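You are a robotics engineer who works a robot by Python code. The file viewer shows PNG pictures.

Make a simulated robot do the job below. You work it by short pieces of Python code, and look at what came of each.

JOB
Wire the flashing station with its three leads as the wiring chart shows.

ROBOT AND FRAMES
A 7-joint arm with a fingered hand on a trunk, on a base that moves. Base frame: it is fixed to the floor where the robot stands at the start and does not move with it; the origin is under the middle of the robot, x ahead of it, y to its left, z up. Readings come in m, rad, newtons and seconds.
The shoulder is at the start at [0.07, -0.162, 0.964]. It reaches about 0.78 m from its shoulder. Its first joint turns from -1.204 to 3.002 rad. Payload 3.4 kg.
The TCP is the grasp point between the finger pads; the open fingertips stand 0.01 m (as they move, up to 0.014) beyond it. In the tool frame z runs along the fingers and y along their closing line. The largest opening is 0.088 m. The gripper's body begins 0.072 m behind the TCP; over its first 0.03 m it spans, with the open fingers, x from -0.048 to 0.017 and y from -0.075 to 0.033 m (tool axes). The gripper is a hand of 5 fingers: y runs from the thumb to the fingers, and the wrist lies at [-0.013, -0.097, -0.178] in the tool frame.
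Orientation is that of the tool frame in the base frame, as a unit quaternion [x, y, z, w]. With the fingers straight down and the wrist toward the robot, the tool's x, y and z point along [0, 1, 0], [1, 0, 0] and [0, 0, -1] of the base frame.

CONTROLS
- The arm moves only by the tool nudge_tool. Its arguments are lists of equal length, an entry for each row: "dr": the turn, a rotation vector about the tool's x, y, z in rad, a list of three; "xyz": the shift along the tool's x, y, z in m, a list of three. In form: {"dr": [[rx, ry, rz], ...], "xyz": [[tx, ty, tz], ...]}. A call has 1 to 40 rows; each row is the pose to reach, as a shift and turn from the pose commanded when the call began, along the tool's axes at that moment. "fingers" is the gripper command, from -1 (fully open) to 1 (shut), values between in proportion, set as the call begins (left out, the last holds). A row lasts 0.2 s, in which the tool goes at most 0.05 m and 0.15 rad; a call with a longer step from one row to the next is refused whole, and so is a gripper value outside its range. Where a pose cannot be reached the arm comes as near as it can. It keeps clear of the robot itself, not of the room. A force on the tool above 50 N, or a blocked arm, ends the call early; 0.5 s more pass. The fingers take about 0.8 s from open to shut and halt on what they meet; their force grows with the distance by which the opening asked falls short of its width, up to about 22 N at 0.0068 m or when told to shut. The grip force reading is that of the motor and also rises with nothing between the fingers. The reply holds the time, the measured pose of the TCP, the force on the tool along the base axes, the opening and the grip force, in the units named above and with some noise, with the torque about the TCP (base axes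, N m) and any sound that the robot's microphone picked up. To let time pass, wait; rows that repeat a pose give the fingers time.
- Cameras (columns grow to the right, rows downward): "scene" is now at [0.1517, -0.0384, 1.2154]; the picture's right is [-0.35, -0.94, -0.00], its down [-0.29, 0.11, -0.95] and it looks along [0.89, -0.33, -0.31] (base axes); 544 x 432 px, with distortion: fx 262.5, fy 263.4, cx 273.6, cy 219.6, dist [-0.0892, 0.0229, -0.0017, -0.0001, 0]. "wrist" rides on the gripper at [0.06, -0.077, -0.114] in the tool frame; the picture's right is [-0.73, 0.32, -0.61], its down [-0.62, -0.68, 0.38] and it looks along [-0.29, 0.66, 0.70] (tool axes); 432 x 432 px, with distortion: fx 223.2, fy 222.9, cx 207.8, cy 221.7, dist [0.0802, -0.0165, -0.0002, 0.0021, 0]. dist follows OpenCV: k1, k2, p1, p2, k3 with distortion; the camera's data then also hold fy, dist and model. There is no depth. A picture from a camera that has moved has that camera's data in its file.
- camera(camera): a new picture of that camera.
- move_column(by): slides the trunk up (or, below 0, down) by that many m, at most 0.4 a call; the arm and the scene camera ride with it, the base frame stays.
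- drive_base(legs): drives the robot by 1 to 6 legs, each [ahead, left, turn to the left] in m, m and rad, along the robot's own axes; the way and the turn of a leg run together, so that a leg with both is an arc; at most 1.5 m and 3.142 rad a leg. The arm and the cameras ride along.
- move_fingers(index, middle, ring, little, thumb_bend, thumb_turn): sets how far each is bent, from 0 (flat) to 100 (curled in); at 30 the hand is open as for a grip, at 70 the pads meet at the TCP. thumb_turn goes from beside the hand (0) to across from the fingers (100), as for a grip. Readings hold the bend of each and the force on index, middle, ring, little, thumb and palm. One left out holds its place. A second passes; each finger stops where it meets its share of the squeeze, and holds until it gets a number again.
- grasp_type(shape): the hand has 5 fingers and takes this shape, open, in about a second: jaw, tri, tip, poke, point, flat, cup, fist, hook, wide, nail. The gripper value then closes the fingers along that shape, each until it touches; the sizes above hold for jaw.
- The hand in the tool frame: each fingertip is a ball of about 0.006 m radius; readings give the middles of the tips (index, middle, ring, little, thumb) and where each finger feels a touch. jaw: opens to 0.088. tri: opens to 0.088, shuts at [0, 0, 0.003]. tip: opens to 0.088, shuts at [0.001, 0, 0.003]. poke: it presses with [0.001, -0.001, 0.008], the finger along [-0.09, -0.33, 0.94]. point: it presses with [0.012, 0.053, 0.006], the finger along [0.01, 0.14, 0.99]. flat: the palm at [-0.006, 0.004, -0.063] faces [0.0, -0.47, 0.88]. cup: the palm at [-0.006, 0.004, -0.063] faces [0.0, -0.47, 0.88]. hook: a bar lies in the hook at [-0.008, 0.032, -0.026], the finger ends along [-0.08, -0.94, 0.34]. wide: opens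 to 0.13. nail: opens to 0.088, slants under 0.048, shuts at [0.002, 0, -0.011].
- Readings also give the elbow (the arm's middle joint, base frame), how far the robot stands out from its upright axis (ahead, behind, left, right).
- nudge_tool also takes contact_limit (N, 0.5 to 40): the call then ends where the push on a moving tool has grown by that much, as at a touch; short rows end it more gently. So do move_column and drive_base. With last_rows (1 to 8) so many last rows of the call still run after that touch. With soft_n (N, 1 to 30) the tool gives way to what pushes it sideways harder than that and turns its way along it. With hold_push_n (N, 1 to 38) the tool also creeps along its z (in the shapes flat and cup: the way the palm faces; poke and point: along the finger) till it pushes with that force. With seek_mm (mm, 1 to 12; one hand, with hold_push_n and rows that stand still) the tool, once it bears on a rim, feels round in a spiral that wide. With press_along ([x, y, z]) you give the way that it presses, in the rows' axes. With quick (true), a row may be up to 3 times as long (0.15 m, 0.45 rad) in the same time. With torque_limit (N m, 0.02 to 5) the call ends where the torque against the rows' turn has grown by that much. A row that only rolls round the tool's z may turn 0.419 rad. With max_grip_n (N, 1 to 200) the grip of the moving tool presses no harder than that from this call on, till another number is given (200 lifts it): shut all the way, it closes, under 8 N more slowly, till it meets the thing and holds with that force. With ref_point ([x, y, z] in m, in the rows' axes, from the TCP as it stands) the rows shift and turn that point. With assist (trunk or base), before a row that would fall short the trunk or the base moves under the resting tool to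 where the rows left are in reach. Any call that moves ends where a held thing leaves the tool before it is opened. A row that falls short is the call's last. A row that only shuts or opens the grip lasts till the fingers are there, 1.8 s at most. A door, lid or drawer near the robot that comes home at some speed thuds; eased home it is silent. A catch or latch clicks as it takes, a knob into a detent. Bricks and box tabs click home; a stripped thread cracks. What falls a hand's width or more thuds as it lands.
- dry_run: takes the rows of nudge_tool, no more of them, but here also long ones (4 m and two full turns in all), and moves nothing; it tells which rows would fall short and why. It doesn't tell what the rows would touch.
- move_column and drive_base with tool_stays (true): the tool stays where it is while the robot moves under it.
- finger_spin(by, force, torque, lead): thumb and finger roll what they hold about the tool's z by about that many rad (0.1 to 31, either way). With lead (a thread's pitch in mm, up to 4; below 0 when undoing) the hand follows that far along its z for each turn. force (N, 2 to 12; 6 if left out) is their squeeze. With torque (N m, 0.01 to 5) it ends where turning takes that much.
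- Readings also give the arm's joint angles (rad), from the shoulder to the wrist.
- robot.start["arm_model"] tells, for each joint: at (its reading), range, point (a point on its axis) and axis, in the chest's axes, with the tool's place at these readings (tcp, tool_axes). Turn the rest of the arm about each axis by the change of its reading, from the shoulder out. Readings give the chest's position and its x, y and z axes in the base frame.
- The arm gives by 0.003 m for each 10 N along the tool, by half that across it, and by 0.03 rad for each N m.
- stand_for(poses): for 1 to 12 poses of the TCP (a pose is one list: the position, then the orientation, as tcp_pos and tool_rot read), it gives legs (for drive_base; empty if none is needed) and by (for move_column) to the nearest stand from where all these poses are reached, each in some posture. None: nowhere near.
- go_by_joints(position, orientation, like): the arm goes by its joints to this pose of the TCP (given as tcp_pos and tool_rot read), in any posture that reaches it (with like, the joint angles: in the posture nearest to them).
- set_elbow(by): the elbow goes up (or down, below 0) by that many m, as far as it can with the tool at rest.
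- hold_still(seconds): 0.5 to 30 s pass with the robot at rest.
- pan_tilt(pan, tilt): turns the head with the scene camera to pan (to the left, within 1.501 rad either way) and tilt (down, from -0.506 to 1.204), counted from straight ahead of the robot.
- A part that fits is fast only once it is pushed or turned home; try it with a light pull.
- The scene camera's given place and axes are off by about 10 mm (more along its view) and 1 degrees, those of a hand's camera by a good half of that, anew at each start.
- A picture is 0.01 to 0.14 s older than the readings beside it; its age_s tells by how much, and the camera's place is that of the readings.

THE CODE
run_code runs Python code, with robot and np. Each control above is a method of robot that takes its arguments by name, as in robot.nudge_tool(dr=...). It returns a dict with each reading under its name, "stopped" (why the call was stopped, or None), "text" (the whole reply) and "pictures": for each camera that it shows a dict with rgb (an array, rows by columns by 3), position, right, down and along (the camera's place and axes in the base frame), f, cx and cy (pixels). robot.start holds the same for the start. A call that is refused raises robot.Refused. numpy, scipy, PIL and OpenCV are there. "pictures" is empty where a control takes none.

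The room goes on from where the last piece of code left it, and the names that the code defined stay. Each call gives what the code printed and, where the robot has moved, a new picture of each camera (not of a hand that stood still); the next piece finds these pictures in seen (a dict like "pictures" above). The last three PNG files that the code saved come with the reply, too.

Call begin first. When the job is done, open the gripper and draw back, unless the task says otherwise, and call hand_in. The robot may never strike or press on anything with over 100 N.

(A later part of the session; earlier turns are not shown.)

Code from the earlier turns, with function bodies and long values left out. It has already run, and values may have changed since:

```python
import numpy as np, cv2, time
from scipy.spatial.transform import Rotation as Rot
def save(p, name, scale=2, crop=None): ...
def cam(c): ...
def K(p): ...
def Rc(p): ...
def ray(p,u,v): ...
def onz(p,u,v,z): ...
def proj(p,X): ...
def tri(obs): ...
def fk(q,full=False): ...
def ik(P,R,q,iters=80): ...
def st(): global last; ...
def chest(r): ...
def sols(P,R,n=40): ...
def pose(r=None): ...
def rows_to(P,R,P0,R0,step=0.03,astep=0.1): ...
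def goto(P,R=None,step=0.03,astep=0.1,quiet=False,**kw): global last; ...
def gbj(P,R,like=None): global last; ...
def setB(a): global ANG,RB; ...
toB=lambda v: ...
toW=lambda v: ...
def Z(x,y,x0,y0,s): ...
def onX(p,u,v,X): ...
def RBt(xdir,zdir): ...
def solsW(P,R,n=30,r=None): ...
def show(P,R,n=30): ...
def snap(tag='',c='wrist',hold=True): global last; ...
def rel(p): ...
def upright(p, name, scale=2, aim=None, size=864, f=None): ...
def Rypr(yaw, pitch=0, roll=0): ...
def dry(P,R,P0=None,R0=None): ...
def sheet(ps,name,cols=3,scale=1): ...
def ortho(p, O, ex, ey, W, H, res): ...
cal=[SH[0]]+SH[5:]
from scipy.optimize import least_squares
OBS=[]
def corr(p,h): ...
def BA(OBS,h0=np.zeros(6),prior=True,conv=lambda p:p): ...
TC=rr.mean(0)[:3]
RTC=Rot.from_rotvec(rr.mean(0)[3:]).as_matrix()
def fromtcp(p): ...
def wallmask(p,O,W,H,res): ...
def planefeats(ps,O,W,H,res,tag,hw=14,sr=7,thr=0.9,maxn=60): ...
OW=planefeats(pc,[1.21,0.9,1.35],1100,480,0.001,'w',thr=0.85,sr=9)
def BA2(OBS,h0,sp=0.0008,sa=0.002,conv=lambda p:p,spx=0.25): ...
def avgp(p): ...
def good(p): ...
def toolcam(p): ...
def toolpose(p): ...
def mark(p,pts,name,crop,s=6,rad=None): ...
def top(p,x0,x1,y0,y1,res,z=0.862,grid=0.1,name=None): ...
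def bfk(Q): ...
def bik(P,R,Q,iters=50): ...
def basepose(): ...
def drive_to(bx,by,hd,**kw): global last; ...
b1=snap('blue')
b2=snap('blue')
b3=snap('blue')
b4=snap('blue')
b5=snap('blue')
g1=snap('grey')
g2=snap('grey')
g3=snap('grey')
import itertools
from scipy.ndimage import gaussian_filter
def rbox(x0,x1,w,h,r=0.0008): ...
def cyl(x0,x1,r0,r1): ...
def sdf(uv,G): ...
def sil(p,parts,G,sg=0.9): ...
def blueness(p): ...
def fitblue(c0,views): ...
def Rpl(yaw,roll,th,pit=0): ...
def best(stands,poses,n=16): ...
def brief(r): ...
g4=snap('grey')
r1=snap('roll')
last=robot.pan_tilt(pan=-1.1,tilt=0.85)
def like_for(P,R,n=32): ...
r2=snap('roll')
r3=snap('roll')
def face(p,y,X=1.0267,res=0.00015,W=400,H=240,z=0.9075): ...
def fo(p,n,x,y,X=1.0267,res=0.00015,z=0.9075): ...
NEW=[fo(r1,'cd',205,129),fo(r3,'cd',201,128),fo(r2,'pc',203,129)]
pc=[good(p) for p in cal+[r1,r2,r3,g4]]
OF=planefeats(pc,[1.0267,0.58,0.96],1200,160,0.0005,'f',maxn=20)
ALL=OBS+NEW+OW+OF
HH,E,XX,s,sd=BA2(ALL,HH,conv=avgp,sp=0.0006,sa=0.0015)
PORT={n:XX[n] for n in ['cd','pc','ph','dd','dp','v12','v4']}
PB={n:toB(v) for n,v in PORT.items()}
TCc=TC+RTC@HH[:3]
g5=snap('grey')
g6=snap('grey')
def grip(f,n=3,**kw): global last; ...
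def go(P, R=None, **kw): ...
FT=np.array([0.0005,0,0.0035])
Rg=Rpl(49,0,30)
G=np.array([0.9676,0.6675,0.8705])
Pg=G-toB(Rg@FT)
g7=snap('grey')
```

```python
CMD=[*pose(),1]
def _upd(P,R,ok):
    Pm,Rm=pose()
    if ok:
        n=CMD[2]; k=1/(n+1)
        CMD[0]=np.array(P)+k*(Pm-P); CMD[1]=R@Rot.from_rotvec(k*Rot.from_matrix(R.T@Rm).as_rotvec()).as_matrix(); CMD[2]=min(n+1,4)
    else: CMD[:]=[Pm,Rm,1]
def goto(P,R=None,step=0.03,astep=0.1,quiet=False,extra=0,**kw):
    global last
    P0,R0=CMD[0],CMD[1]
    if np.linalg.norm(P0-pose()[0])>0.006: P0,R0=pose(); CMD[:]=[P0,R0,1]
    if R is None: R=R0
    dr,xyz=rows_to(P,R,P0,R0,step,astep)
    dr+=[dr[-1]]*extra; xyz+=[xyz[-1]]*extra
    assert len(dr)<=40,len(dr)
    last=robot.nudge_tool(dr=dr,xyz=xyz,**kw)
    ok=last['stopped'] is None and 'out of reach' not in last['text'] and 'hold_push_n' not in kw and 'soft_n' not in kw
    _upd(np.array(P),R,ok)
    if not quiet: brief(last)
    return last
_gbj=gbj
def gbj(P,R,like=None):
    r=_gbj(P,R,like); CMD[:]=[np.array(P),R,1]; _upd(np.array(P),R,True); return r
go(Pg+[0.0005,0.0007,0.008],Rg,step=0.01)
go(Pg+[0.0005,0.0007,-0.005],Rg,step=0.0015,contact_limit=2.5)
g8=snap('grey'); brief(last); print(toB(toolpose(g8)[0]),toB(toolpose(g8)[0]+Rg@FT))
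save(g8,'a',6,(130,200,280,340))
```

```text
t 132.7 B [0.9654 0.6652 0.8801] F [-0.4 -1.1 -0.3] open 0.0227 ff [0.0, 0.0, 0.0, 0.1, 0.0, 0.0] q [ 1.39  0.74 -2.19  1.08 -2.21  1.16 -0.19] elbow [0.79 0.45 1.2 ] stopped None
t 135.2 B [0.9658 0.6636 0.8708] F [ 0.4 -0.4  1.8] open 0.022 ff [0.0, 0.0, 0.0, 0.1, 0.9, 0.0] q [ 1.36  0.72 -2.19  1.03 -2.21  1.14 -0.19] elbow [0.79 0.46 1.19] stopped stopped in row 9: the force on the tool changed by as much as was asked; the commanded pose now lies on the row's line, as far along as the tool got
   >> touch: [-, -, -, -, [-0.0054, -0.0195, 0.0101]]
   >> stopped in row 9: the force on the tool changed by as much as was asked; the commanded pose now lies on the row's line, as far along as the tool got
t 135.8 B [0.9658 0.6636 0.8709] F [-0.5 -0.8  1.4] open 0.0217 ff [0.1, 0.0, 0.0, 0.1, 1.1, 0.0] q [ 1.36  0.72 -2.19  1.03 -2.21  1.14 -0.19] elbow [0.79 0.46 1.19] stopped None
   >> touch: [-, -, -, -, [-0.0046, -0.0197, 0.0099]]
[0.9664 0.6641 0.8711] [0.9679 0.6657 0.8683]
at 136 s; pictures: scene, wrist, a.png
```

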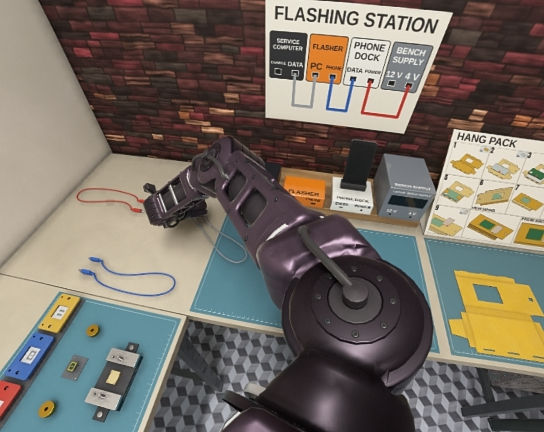

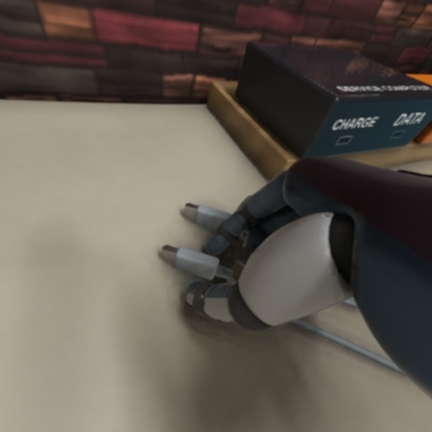

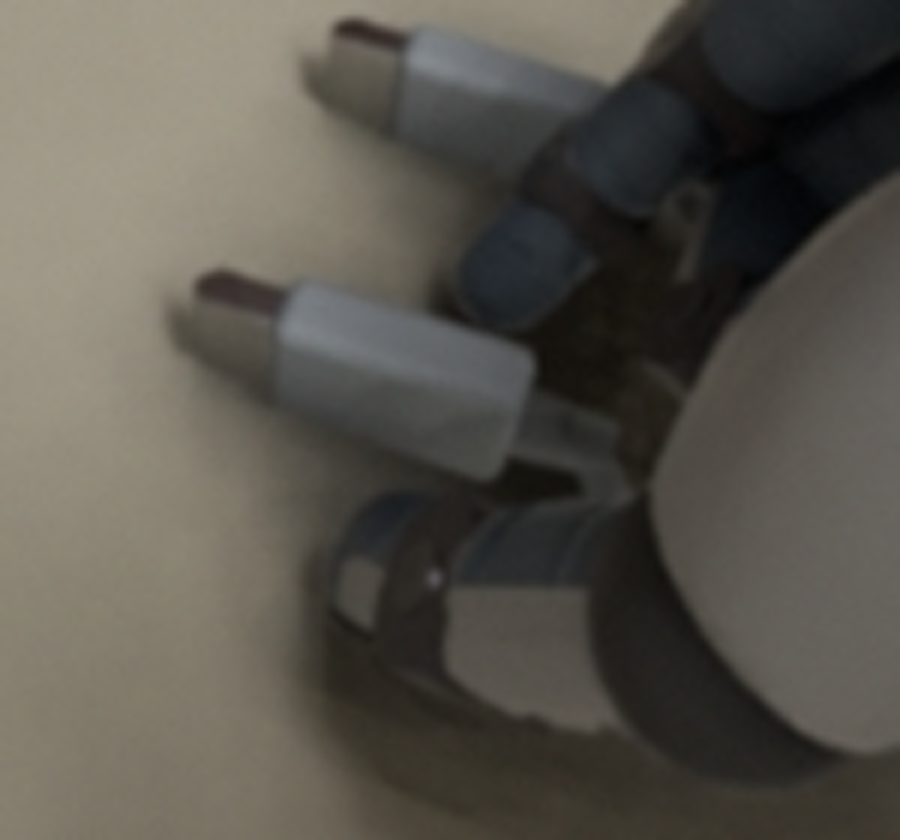

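```python
ZT=0.860
def boxedges(x0,x1,w,h):
    c=np.array(list(itertools.product((x0,x1),(-w/2,w/2),(-h/2,h/2))))
    return [(c[i],c[j]) for i in range(8) for j in range(i+1,8) if (c[i]!=c[j]).sum()==1]
def overlay(p,C,R,model,half=36,s=7,pts=(),gain=1.0,ctr=None):
    # C,R: plug frame (origin at the middle of the body's front face, x toward the tip) in p's frame
    u,v=proj(p,C if ctr is None else ctr); x0,y0=int(u)-half,int(v)-half
    src=np.pad(np.asarray(p['rgb']).astype(float),((80,80),(80,80),(0,0)))
    im=cv2.resize(np.clip(src[y0+80:y0+80+2*half,x0+80:x0+80+2*half]*gain,0,255).astype(np.uint8),None,fx=s,fy=s,interpolation=cv2.INTER_CUBIC)
    f=lambda X:tuple(np.round(((proj(p,X)-[x0,y0]+.5)*s-.5)*16).astype(int))
    for a,b in model: cv2.line(im,f(C+R@a),f(C+R@b),(255,255,0),1,cv2.LINE_AA,4)
    for X in pts: cv2.circle(im,f(X),40,(255,0,0),1,cv2.LINE_AA,4)
    return im
MA=boxedges(-0.026,0,0.008,0.015)+boxedges(0,0.009,0.0045,0.012)
Ryaw=lambda y:RB@Rot.from_euler('z',y,degrees=True).as_matrix()
C=toW([0.979,0.6808,0.868])
sheet([overlay(good(b),C,Ryaw(49),MA,half=32,ctr=C+Ryaw(49)@[-0.01,0,0],gain=1.4) for b in (g1,g2,g3,g4,g7,g8)],'a',3)
```

```text
at 136 s; pictures: a.png
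```

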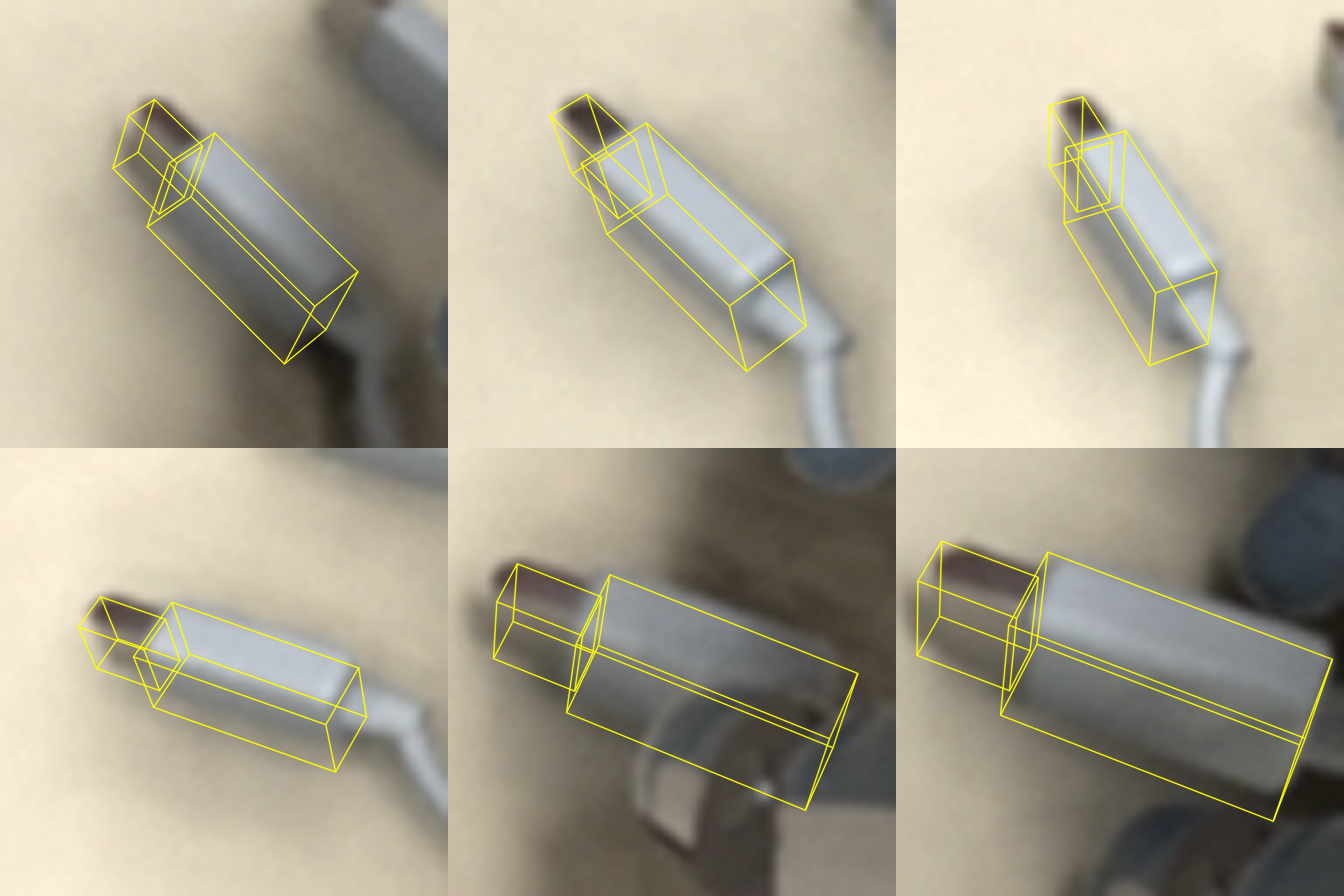

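```python
CMD[:]=[*toolpose(g8),2]
G=np.array([0.979,0.6808,0.8695])-0.017*np.array([0.656,0.755,0])+0.0003*np.array([0.755,-0.656,0]); Pg=G-toB(Rg@FT)
go(Pg,Rg)
grip(0.7,2)
grip(1.0,5,max_grip_n=12)
print(last['fingertips'],last['grip_force'],last.get('touch'))
g9=snap('held')
grip(1.0,3,max_grip_n=200)
go(Pg+[0,0,0.03],Rg,step=0.008)
g10=snap('held'); print(last['fingertips'],last['grip_force'],last.get('touch'))
sheet([cv2.resize(b['rgb'][200:340,130:280],None,fx=4.5,fy=4.5,interpolation=cv2.INTER_CUBIC) for b in (g9,g10)],'a',2)
```

```text
t 136.4 B [0.9667 0.667  0.8722] F [-0.2  0.2 -0.2] open 0.0217 ff [0.0, 0.1, 0.0, 0.0, 0.1, 0.1] q [ 1.36  0.72 -2.19  1.03 -2.2   1.13 -0.21] elbow [0.78 0.46 1.19] stopped None
t 138.0 B [0.9667 0.667  0.8723] F [-0.  -0.1  0.2] open 0.0112 ff [1.7, 0.0, 0.0, 0.0, 1.7, 0.0] q [ 1.36  0.72 -2.19  1.03 -2.2   1.13 -0.21] elbow [0.78 0.46 1.19] stopped None
   >> touch: [[0.0006, 0.0039, 0.0021], -, -, -, [0.0007, -0.0029, 0.0018]]
t 139.3 B [0.9667 0.667  0.8723] F [ 0.  0. -0.] open 0.0101 ff [9.2, 0.1, 0.0, 0.0, 9.3, 0.0] q [ 1.36  0.72 -2.19  1.03 -2.2   1.13 -0.21] elbow [0.78 0.46 1.19] stopped None
   >> touch: [[-0.0003, 0.0047, 0.0017], -, -, -, [0.0012, -0.0039, 0.0021]]
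[[0.0018, 0.0072, 0.002], [-0.0071, -0.0018, -0.0492], [-0.0219, -0.0034, -0.0551], [-0.0307, -0.0045, -0.0586], [0.0002, -0.0071, 0.0007]] 12.3 [[-0.0003, 0.0047, 0.0017], None, None, None, [0.0012, -0.0039, 0.0021]]
t 140.9 B [0.9666 0.6671 0.8726] F [0.3 0.3 1.4] open 0.0071 ff [21.8, 0.0, 0.0, 0.1, 20.9, 0.0] q [ 1.36  0.72 -2.19  1.03 -2.2   1.13 -0.21] elbow [0.78 0.46 1.19] stopped None
   >> touch: [[0.0009, 0.0053, 0.0022], -, -, -, [-0.0024, -0.0035, 0.0012]]
t 142.2 B [0.9671 0.6673 0.9005] F [-0.1  0.3 -0.4] open 0.007 ff [17.2, 0.0, 0.0, 0.0, 17.2, 0.1] q [ 1.44  0.77 -2.18  1.13 -2.2   1.2  -0.22] elbow [0.8  0.45 1.2 ] stopped None
   >> touch: [[0.0033, 0.005, 0.0021], -, -, -, [0.0067, -0.0014, 0.0011]]
[[0.0011, 0.0072, 0.0019], [-0.0071, -0.0018, -0.0492], [-0.0219, -0.0034, -0.0551], [-0.0307, -0.0045, -0.0586], [0.0089, -0.0041, -0.0005]] 22.2 [[0.0025, 0.0054, 0.0016], None, None, None, [0.0066, -0.0017, 0.0014]]
at 143 s; pictures: scene, wrist, a.png
```

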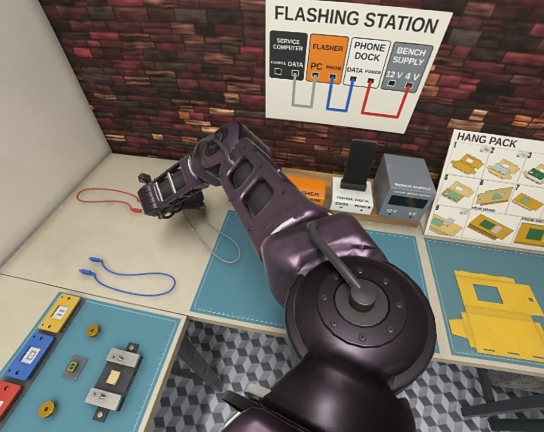

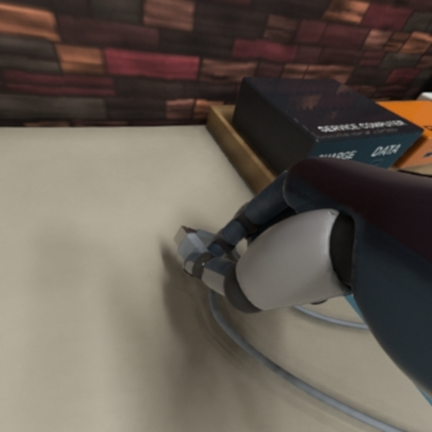

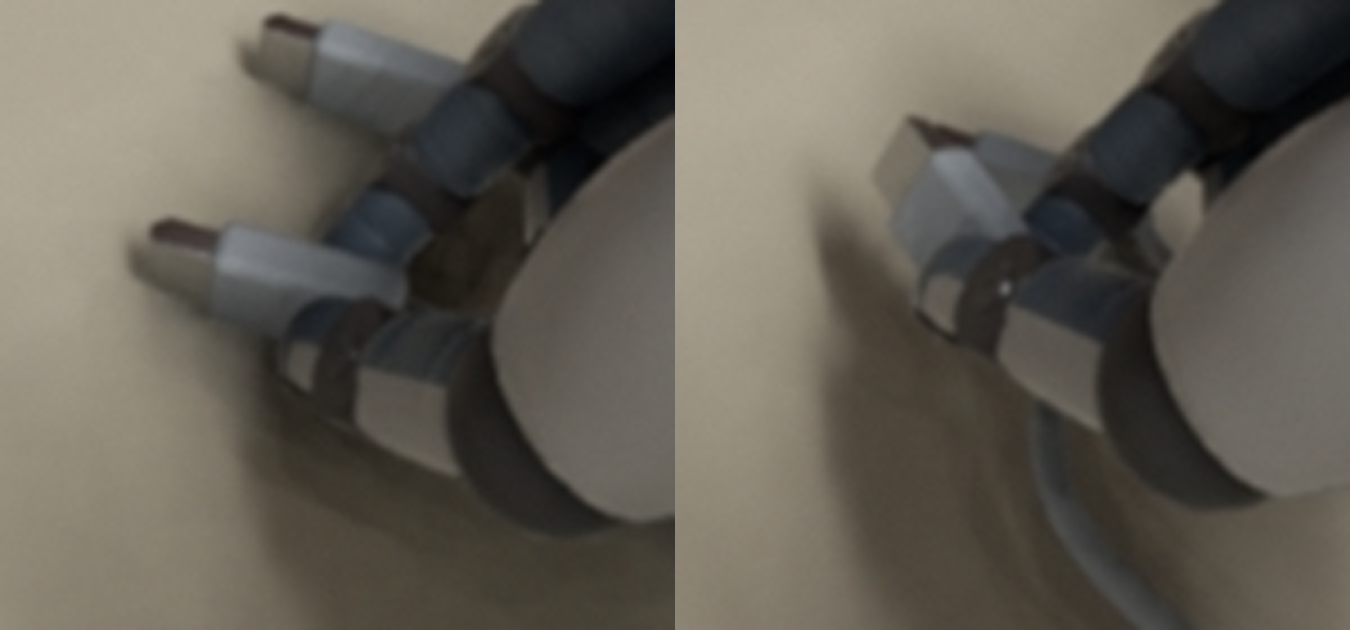

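```python
def tips(r=None):
    r=r or last; print('   tips',r['fingertips'][0],r['fingertips'][4],'gf',r['grip_force'],'bend',r['bend'])
def zoom(b,crop=(130,200,280,340),s=4.5,gain=1.0):
    x0,y0,x1,y1=crop
    return cv2.resize(np.clip(b['rgb'][y0:y1,x0:x1].astype(float)*gain,0,255).astype(np.uint8),None,fx=s,fy=s,interpolation=cv2.INTER_CUBIC)
grip(1.0,5,max_grip_n=12); tips(); a=snap('held')
grip(1.0,5,max_grip_n=7); tips(); b=snap('held')
sheet([zoom(a),zoom(b)],'a',2)
```

```text
t 144.3 B [0.9672 0.6674 0.9004] F [-0.1  0.   0.1] open 0.0078 ff [11.6, 0.0, 0.0, 0.0, 11.6, 0.1] q [ 1.44  0.77 -2.18  1.13 -2.2   1.19 -0.22] elbow [0.8  0.45 1.2 ] stopped None
   >> touch: [[0.0008, 0.0043, 0.0021], -, -, -, [-0.0024, -0.0041, 0.001]]
   tips [0.0028, 0.0063, 0.0021] [-0.0039, -0.007, 0.001] gf 11.9 bend [71.0, 100.0, 100.0, 100.0, 67.0, 100.0]
t 146.2 B [0.9672 0.6674 0.9004] F [ 0.   0.  -0.2] open 0.0066 ff [5.3, 0.1, 0.0, 0.0, 5.3, 0.0] q [ 1.44  0.77 -2.18  1.13 -2.2   1.19 -0.22] elbow [0.8  0.45 1.2 ] stopped None
   >> touch: [[0.0023, 0.0048, 0.0031], -, -, -, [-0.0001, -0.0046, 0.0024]]
   tips [0.0023, 0.0082, 0.0028] [0.0002, -0.0083, 0.0014] gf 7.4 bend [68.0, 100.0, 100.0, 100.0, 67.0, 100.0]
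at 147 s; pictures: scene, wrist, a.png
```

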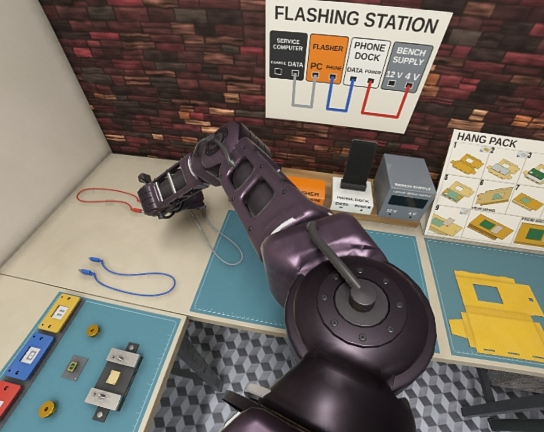

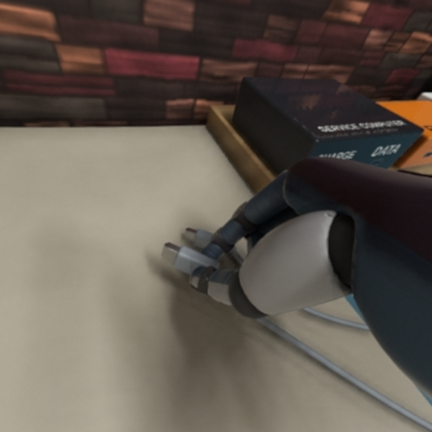

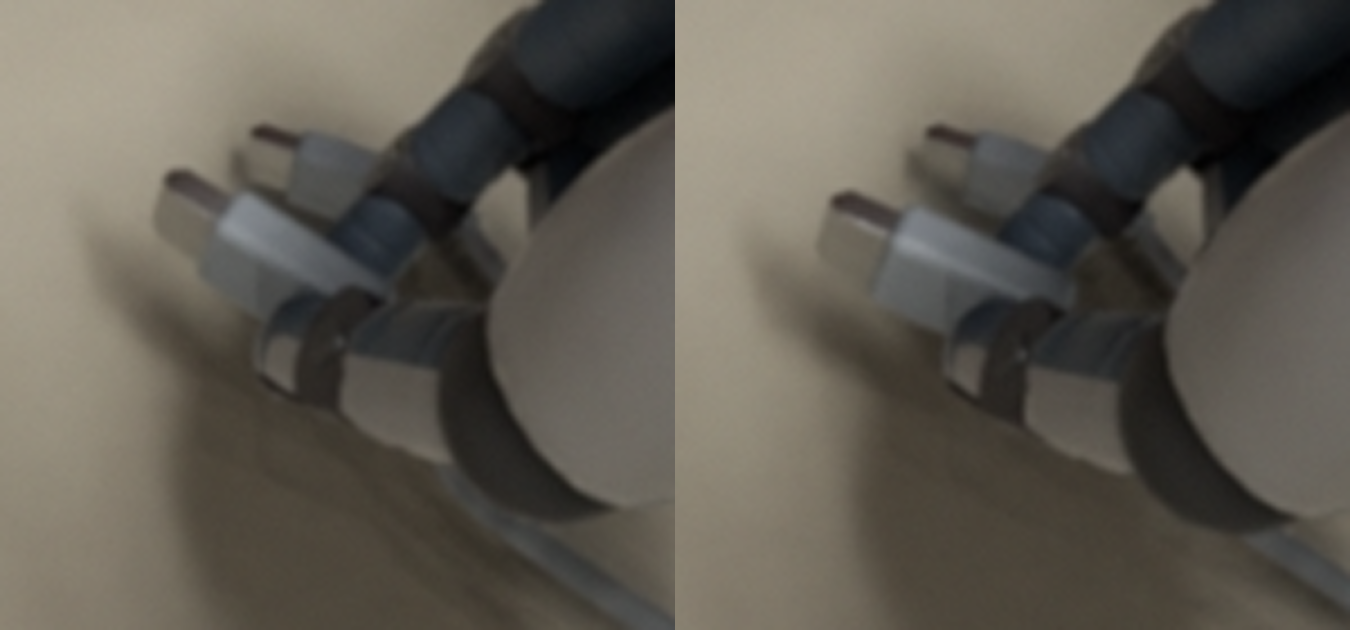

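```python
P9,R9=toolpose(g9); C=toW([0.979,0.6808,0.869])
C9=R9.T@(C-P9); RP9=R9.T@Ryaw(49); print(C9,RP9)
MA=boxedges(-0.0255,0,0.0078,0.0145)+boxedges(0,0.009,0.0045,0.012)
h1=b
def gridzoom(b,crop,s=14,gain=1.3,step=5):
    im=zoom(b,crop,s,gain); x0,y0,x1,y1=crop
    for x in range(int(np.ceil(x0/step))*step,x1,step):
        for y in range(int(np.ceil(y0/step))*step,y1,step):
            cv2.circle(im,(int((x-x0+.5)*s),int((y-y0+.5)*s)),1,(255,255,0),-1)
        cv2.putText(im,str(x),(int((x-x0+.5)*s)-12,12),0,0.4,(0,0,255),1)
    for y in range(int(np.ceil(y0/step))*step,y1,step): cv2.putText(im,str(y),(0,int((y-y0+.5)*s)+4),0,0.4,(0,0,255),1)
    return im
sheet([overlay(toolcam(x),C9,RP9,MA,half=36,s=9,ctr=C9+RP9@[-0.008,0,0],gain=1.3) for x in (g9,h1)],'a',2)
save(gridzoom(h1,(152,232,228,284),16),'b',1)
```

```text
[ 0.0141 -0.0003  0.0123] [[ 0.8673  0.0026  0.4978]
 [ 0.0028 -1.      0.0004]
 [ 0.4978  0.0011 -0.8673]]
at 147 s; pictures: a.png, b.png
```

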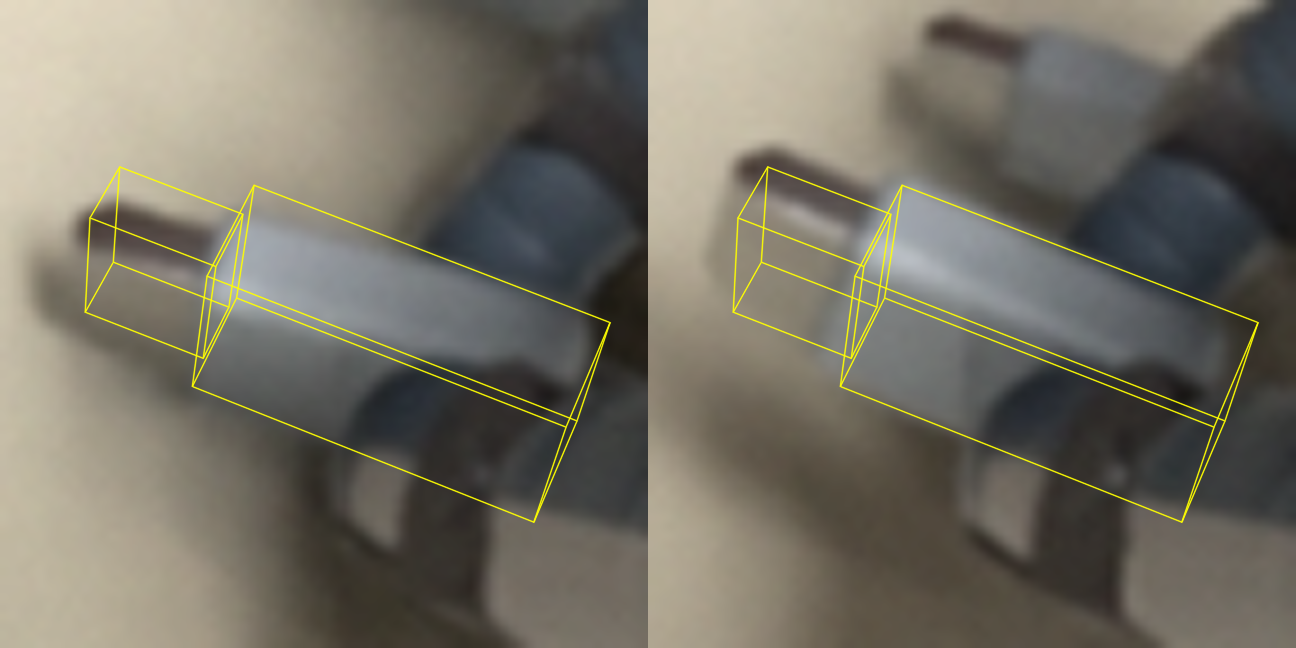

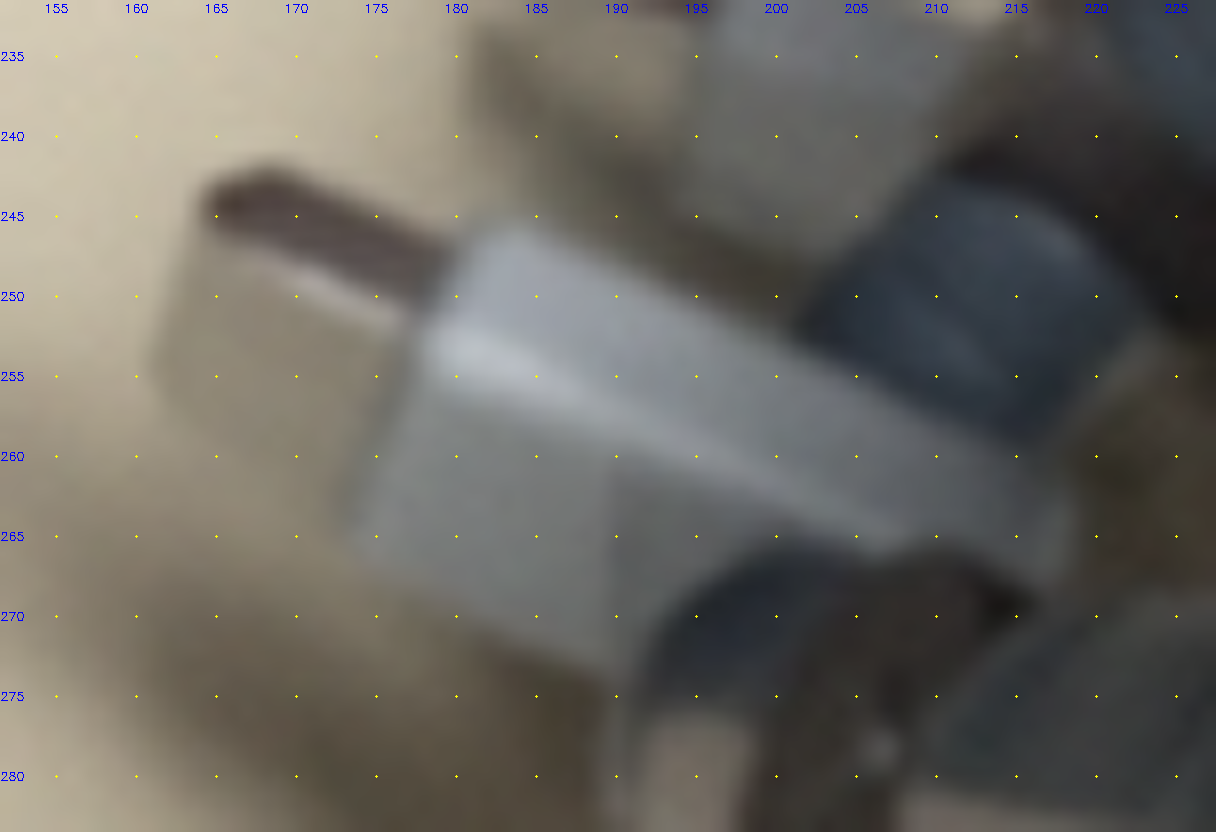

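```python
from scipy.ndimage import map_coordinates
def parts_usb(d):
    L,w,hh,Lt,wt,ht,ch=d
    tongue=np.array([[x,sy*a/2,sz*b/2] for x,a,b in ((-0.001,wt,ht),(Lt-ch,wt,ht),(Lt,max(wt-2*ch,0.0008),ht-1.2*ch)) for sy in (1,-1) for sz in (1,-1)])
    return [rbox(-L,0,w,hh,0.0012),tongue]
def hullsamples(p,X,sp=1.5):
    uv=proj(p,X); hi=cv2.convexHull(uv.astype(np.float32),returnPoints=False)[:,0]; c=uv[hi].mean(0); out=[]
    for i,j in zip(hi,np.roll(hi,-1)):
        e=uv[j]-uv[i]; Ln=np.linalg.norm(e)
        if Ln<2.0: continue
        n=np.array([e[1],-e[0]])/Ln
        if n@(uv[i]-c)<0: n=-n
        k=max(1,int(Ln/sp))
        for t in (np.arange(k)+.5)/k: out.append((i,j,t,*n,*(uv[i]+t*e)))
    return np.array(out)
def findedges(p,parts,mask=None,rng=2.5,thr=3):
    im=gaussian_filter(np.sqrt(np.asarray(p['rgb']).astype(float))*14,(0.5,0.5,0)); res=[]
    ts=np.arange(-rng-1,rng+1.01,0.25)
    for k,X in enumerate(parts):
        S=hullsamples(p,X)
        if k>0: S=S[sdf(proj(p,parts[0]),S[:,5:7])>1.5]
        if mask is not None and len(S): S=S[mask[np.clip(S[:,6].round().astype(int),0,431),np.clip(S[:,5].round().astype(int),0,431)]==0]
        for i,j,t,nx,ny,u,v in S:
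            pr=np.mean([np.stack([map_coordinates(im[...,c],[v+ts*ny+o*nx,u+ts*nx-o*ny],order=1) for c in range(3)],1) for o in (-1,0,1)],0)
            g_=np.linalg.norm(pr[6:]-pr[:-6],axis=1)/1.5; tt=ts[3:-3]
            m=(g_*np.exp(-tt**2/(2*(1.2*rng)**2))).argmax()
            if m==0 or m==len(tt)-1 or g_[m]<thr: continue
            w_=np.clip(g_-0.7*g_[m],0,None)*(np.abs(tt-tt[m])<1.3); t0=(w_*tt).sum()/w_.sum()
            res.append((k,i,j,t,nx,ny,u+t0*nx,v+t0*ny,min(1,g_[m]/12)))
    return np.array(res)
def edgeres(p,parts,Ed,off=(0,0)):
    out=np.zeros(len(Ed))
    for k,X in enumerate(parts):
        m=Ed[:,0]==k
        if not m.any(): continue
        e=Ed[m]; P=X[e[:,1].astype(int)]*(1-e[:,3:4])+X[e[:,2].astype(int)]*e[:,3:4]
        out[m]=((np.atleast_2d(proj(p,P))+off-e[:,6:8])*e[:,4:6]).sum(1)*e[:,8]
    return out
def fingermask(p,grow=2.5):
    # thumb and hand in the wrist picture, from the fingertip readings
    tc=toolcam(p); ft=np.array(p['r']['fingertips']); m=np.zeros((432,432),np.uint8)
    u,v=proj(tc,ft[4]); cv2.circle(m,(int(u),int(v)),int(12+grow),1,-1)
    cv2.fillPoly(m,[np.array([[u,v-12-grow],[u+12,v-11-grow],[u+40,v-10-grow],[260,230],[432,150],[432,432],[u+10,v+25]]).astype(np.int32)],1)
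    return m
def outline(p,parts,Ed=None,half=36,s=7,gain=1.3,ctr=None,extra=()):
    u,v=proj(p,np.concatenate(parts).mean(0) if ctr is None else ctr); x0,y0=int(u)-half,int(v)-half
    src=np.pad(np.asarray(p['rgb']).astype(float),((80,80),(80,80),(0,0)))
    im=cv2.resize(np.clip(src[y0+80:y0+80+2*half,x0+80:x0+80+2*half]*gain,0,255).astype(np.uint8),None,fx=s,fy=s,interpolation=cv2.INTER_CUBIC)
    f=lambda uv:np.round(((uv-[x0,y0]+.5)*s-.5)*16).astype(np.int32)
    for X in parts: cv2.polylines(im,[cv2.convexHull(f(proj(p,X)))],True,(255,255,0),1,cv2.LINE_AA,4)
    for X in extra: cv2.polylines(im,[cv2.convexHull(f(proj(p,X)))],True,(0,255,0),1,cv2.LINE_AA,4)
    if Ed is not None:
        for e in Ed: cv2.circle(im,tuple(f(e[6:8])),24,(255,0,0),-1,cv2.LINE_AA,4)
    return im
def fittable(views,C0,ypr0,d0,partsf=parts_usb,freed=False,iters=4,rng=2.5,zprior=0.002,rollprior=3,name='a',half=32):
    gs=[good(b) for b in views]; ms=[fingermask(b) for b in views]; nd=len(d0)
    x0=np.r_[C0,np.array(ypr0)/1000,d0,np.zeros(2*len(views))]; x=x0.copy()
    def mk(x):
        R=Rot.from_euler('ZYX',x[3:6]*1000,degrees=True).as_matrix(); return [toW(x[:3]+P@R.T) for P in partsf(x[6:6+nd])]
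    def sh(g_,o):
        q=dict(g_); q['cx']=g_['cx']+o[0]; q['cy']=g_['cy']+o[1]; return q
    for it in range(iters):
        pr=mk(x); Es=[findedges(sh(g_,x[6+nd+2*i:8+nd+2*i]*1000),pr,m,rng if it<2 else 1.75) for i,(g_,m) in enumerate(zip(gs,ms))]
        def res(x):
            pr=mk(x); o=[edgeres(g_,pr,e,x[6+nd+2*i:8+nd+2*i]*1000)/0.5 for i,(g_,e) in enumerate(zip(gs,Es)) if len(e)]
            return np.concatenate(o+[x[6+nd:]*1000/0.8,(x[6:6+nd]-d0)/(0.001 if freed else 1e-5),[(x[2]-x0[2])/zprior,(x[4]-x0[4])*1000/2,(x[5]-x0[5])*1000/rollprior]])
        x=least_squares(res,x,x_scale=0.001,loss='soft_l1').x
    pr=mk(x)
    if name: sheet([outline(sh(g_,x[6+nd+2*i:8+nd+2*i]*1000),pr,e,half=half) for i,(g_,e) in enumerate(zip(gs,Es))],name,3)
    print('C',x[:3],'ypr',x[3:6]*1000,'dims',x[6:6+nd]*1000,'off',np.round(x[6+nd:]*1000,1))
    return x[:3],x[3:6]*1000,x[6:6+nd]
DA=np.array([0.0255,0.0078,0.0145,0.009,0.0045,0.012,0.0013])
_=fittable([g1,g2,g3,g4,g7,g8],[0.979,0.6808,0.869],[49,0,0],DA,freed=True)
_=fittable([b1,b2,b3,b4,b5],[0.7071,0.8665,0.869],[90,0,0],DA,freed=True,name='b')
DC=np.array([0.0255,0.007,0.012,0.0065,0.0025,0.0083,0.0008])
_=fittable([b1,b2,b3,b4],[0.7472,0.8695,0.868],[90,0,0],DC,freed=True,name='c')
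```

```text
C [0.9776 0.6801 0.8711] ypr [50.4282  3.0693  5.7184] dims [24.3867  5.7003 15.9677  9.4224  2.9946 12.6562  1.8141] off [-0.6 -0.1  0.4  0.2  0.4  0.3  0.  -0.2 -2.7 -1.5  0.3  0.8]
C [0.7072 0.8665 0.8682] ypr [90.4506  1.9078 -0.4123] dims [25.0959  7.4563 15.7132  9.5368  4.3701 12.1052  1.531 ] off [-0.1  1.2 -0.  -0.2 -0.6 -0.   1.   0.6  0.1  0.1]
C [0.7475 0.8701 0.8659] ypr [90.8935 -0.3666  0.0425] dims [24.8662  7.5486 11.583   6.6715  2.0958  8.3069  1.1288] off [ 0.   1.1 -0.  -0.4 -0.7 -0.1  0.7  0.4]
at 147 s; pictures: a.png, b.png, c.png
```

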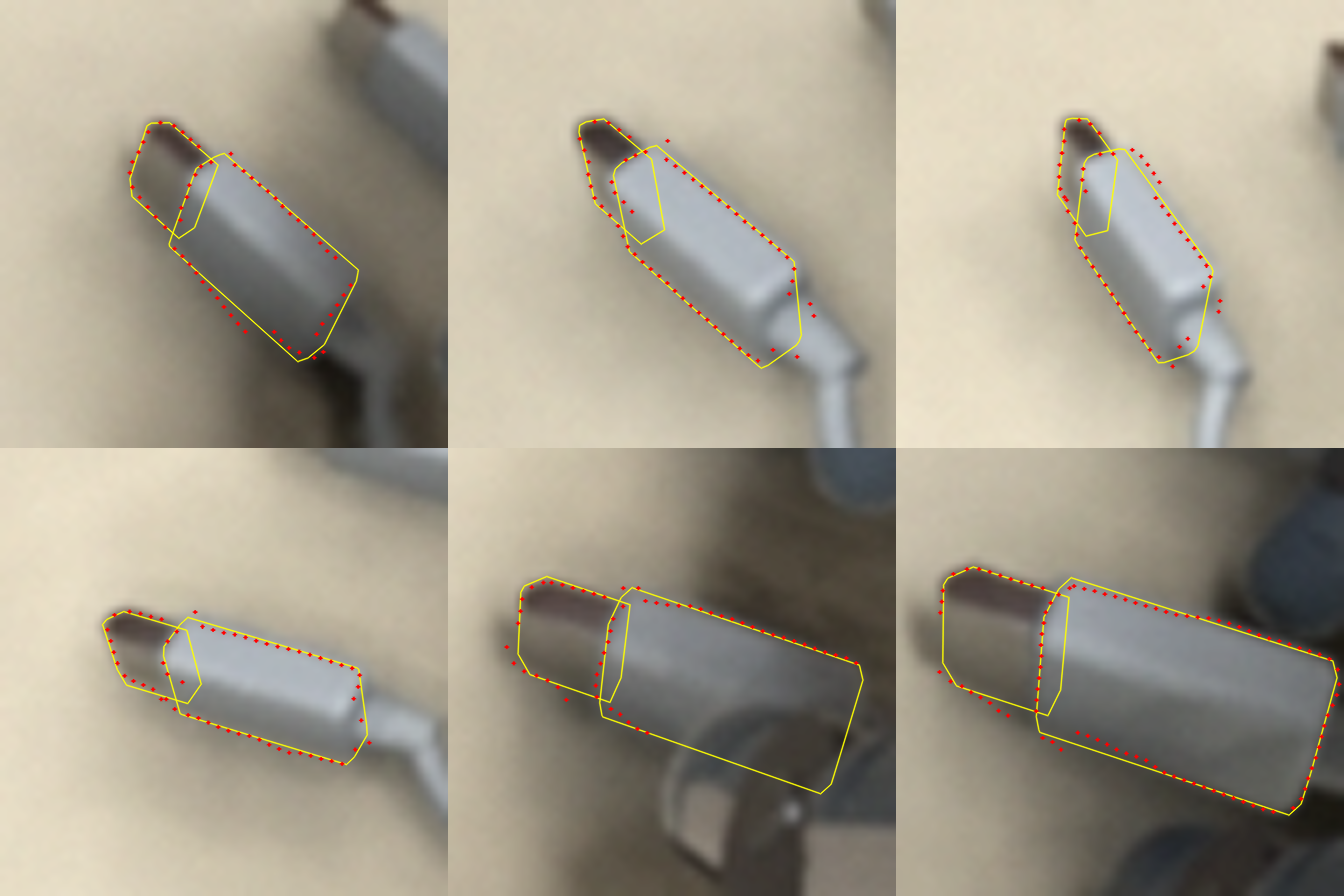

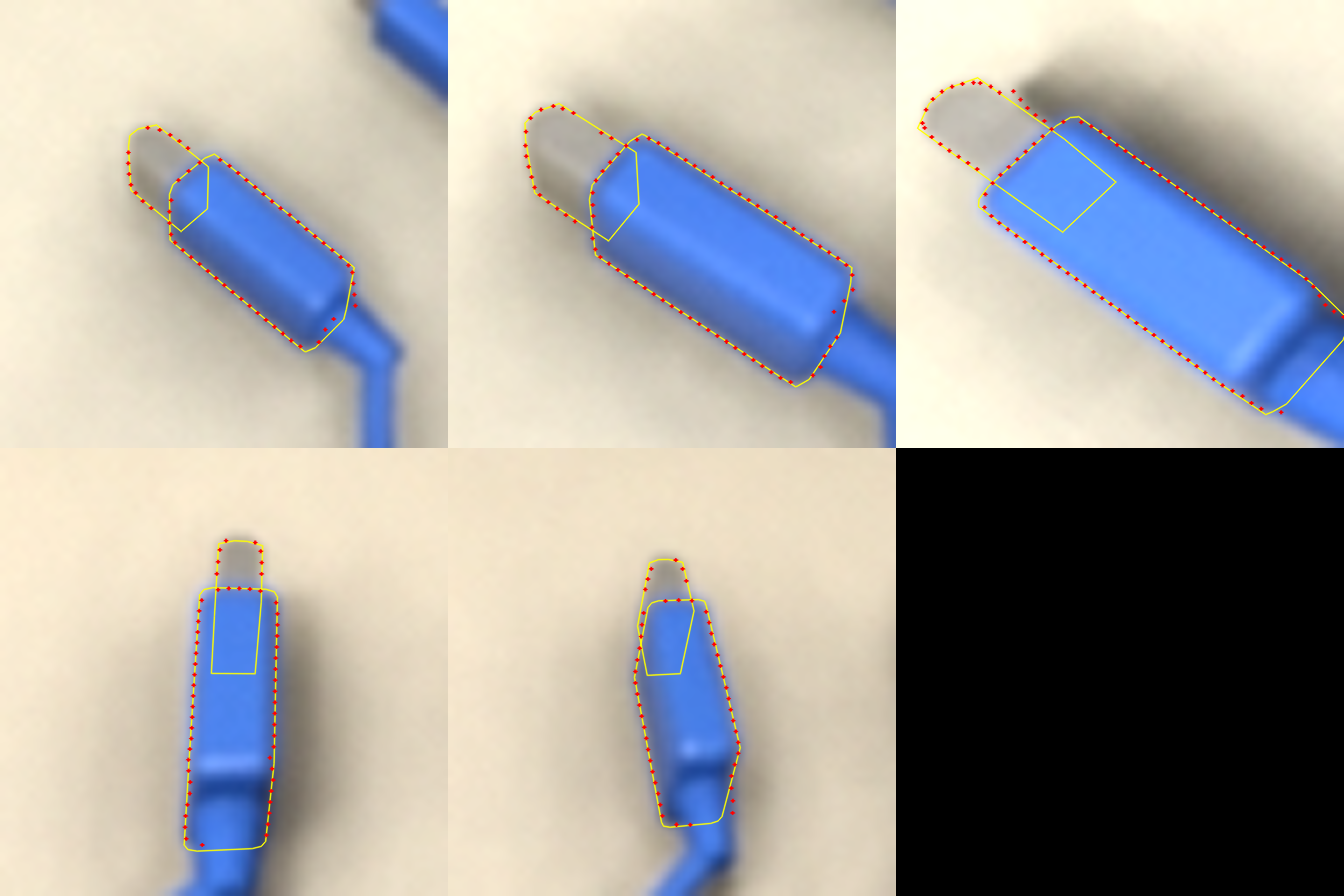

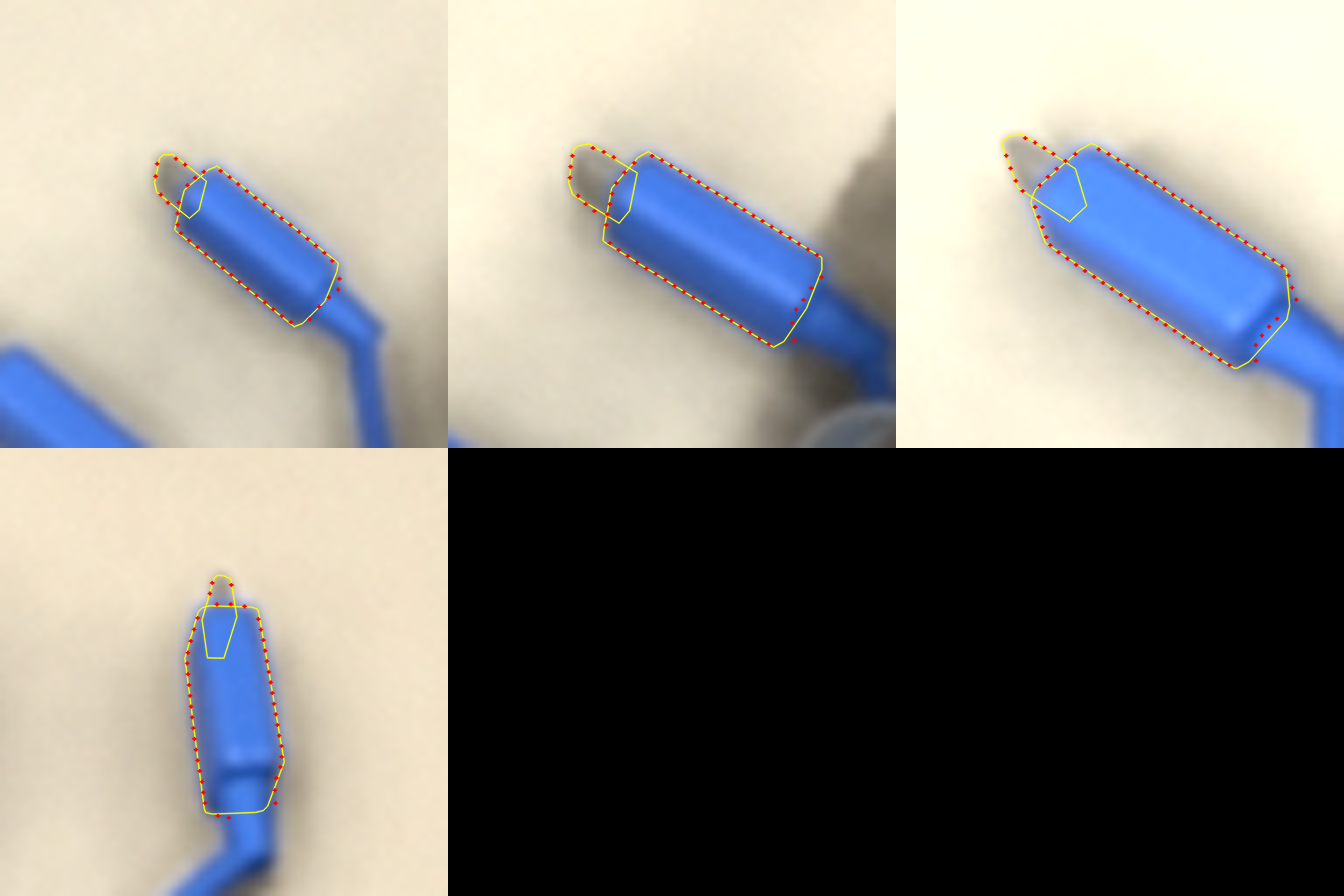

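```python
DA=np.array([0.025,0.0075,0.0158,0.0095,0.0044,0.012,0.0014]); DC=np.array([0.025,0.0075,0.0118,0.0067,0.0023,0.0083,0.0009])
go([0.95,0.64,0.95],Rg,step=0.015); tips()
go([0.90,0.54,0.96],Rpl(25,45,30),step=0.015,astep=0.08); tips()
go([0.92,0.46,0.94],Rpl(0,90,30),step=0.015,astep=0.08); tips()
h2=snap('held'); save(zoom(h2,s=6),'a',1)
```

```text
t 147.9 B [0.9499 0.6415 0.9493] F [-0.1 -0.1 -0.1] open 0.0069 ff [5.3, 0.1, 0.0, 0.0, 5.3, 0.1] q [ 1.59  0.92 -2.2   1.45 -2.25  1.36 -0.17] elbow [0.82 0.41 1.24] stopped None
   >> touch: [[0.0016, 0.0034, 0.0032], -, -, -, [0.0008, -0.0043, 0.002]]
   tips [0.0023, 0.0082, 0.0028] [0.0002, -0.0083, 0.0014] gf 6.9 bend [68.0, 100.0, 100.0, 100.0, 67.0, 100.0]
t 151.4 B [0.9015 0.541  0.9605] F [-0.4 -0.5  0.5] open 0.0069 ff [5.2, 0.1, 0.1, 0.1, 5.3, 0.0] q [ 1.59  1.53 -2.04  1.99 -2.21  1.03  0.3 ] elbow [0.84 0.23 1.25] stopped None
   >> touch: [[0.0024, 0.0035, 0.0035], -, -, -, [0.0006, -0.0038, 0.0015]]
   tips [0.0023, 0.0082, 0.0028] [0.0002, -0.0083, 0.0014] gf 6.9 bend [68.0, 100.0, 100.0, 100.0, 67.0, 100.0]
t 156.7 B [0.9194 0.4598 0.9404] F [ 0.4 -1.   0.6] open 0.0084 ff [6.1, 0.0, 0.0, 0.0, 5.9, 0.1] q [ 2.04  2.14 -2.58  2.04 -2.88  0.39  0.96] elbow [0.75 0.09 1.15] stopped None
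   >> touch: [[0.0013, 0.0036, 0.0017], -, -, -, [0.0009, -0.0044, 0.0021]]
   tips [0.0008, 0.0071, 0.0018] [-0.0002, -0.009, 0.0023] gf 7.5 bend [70.0, 100.0, 100.0, 100.0, 67.0, 100.0]
at 157 s; pictures: scene, wrist, a.png
```

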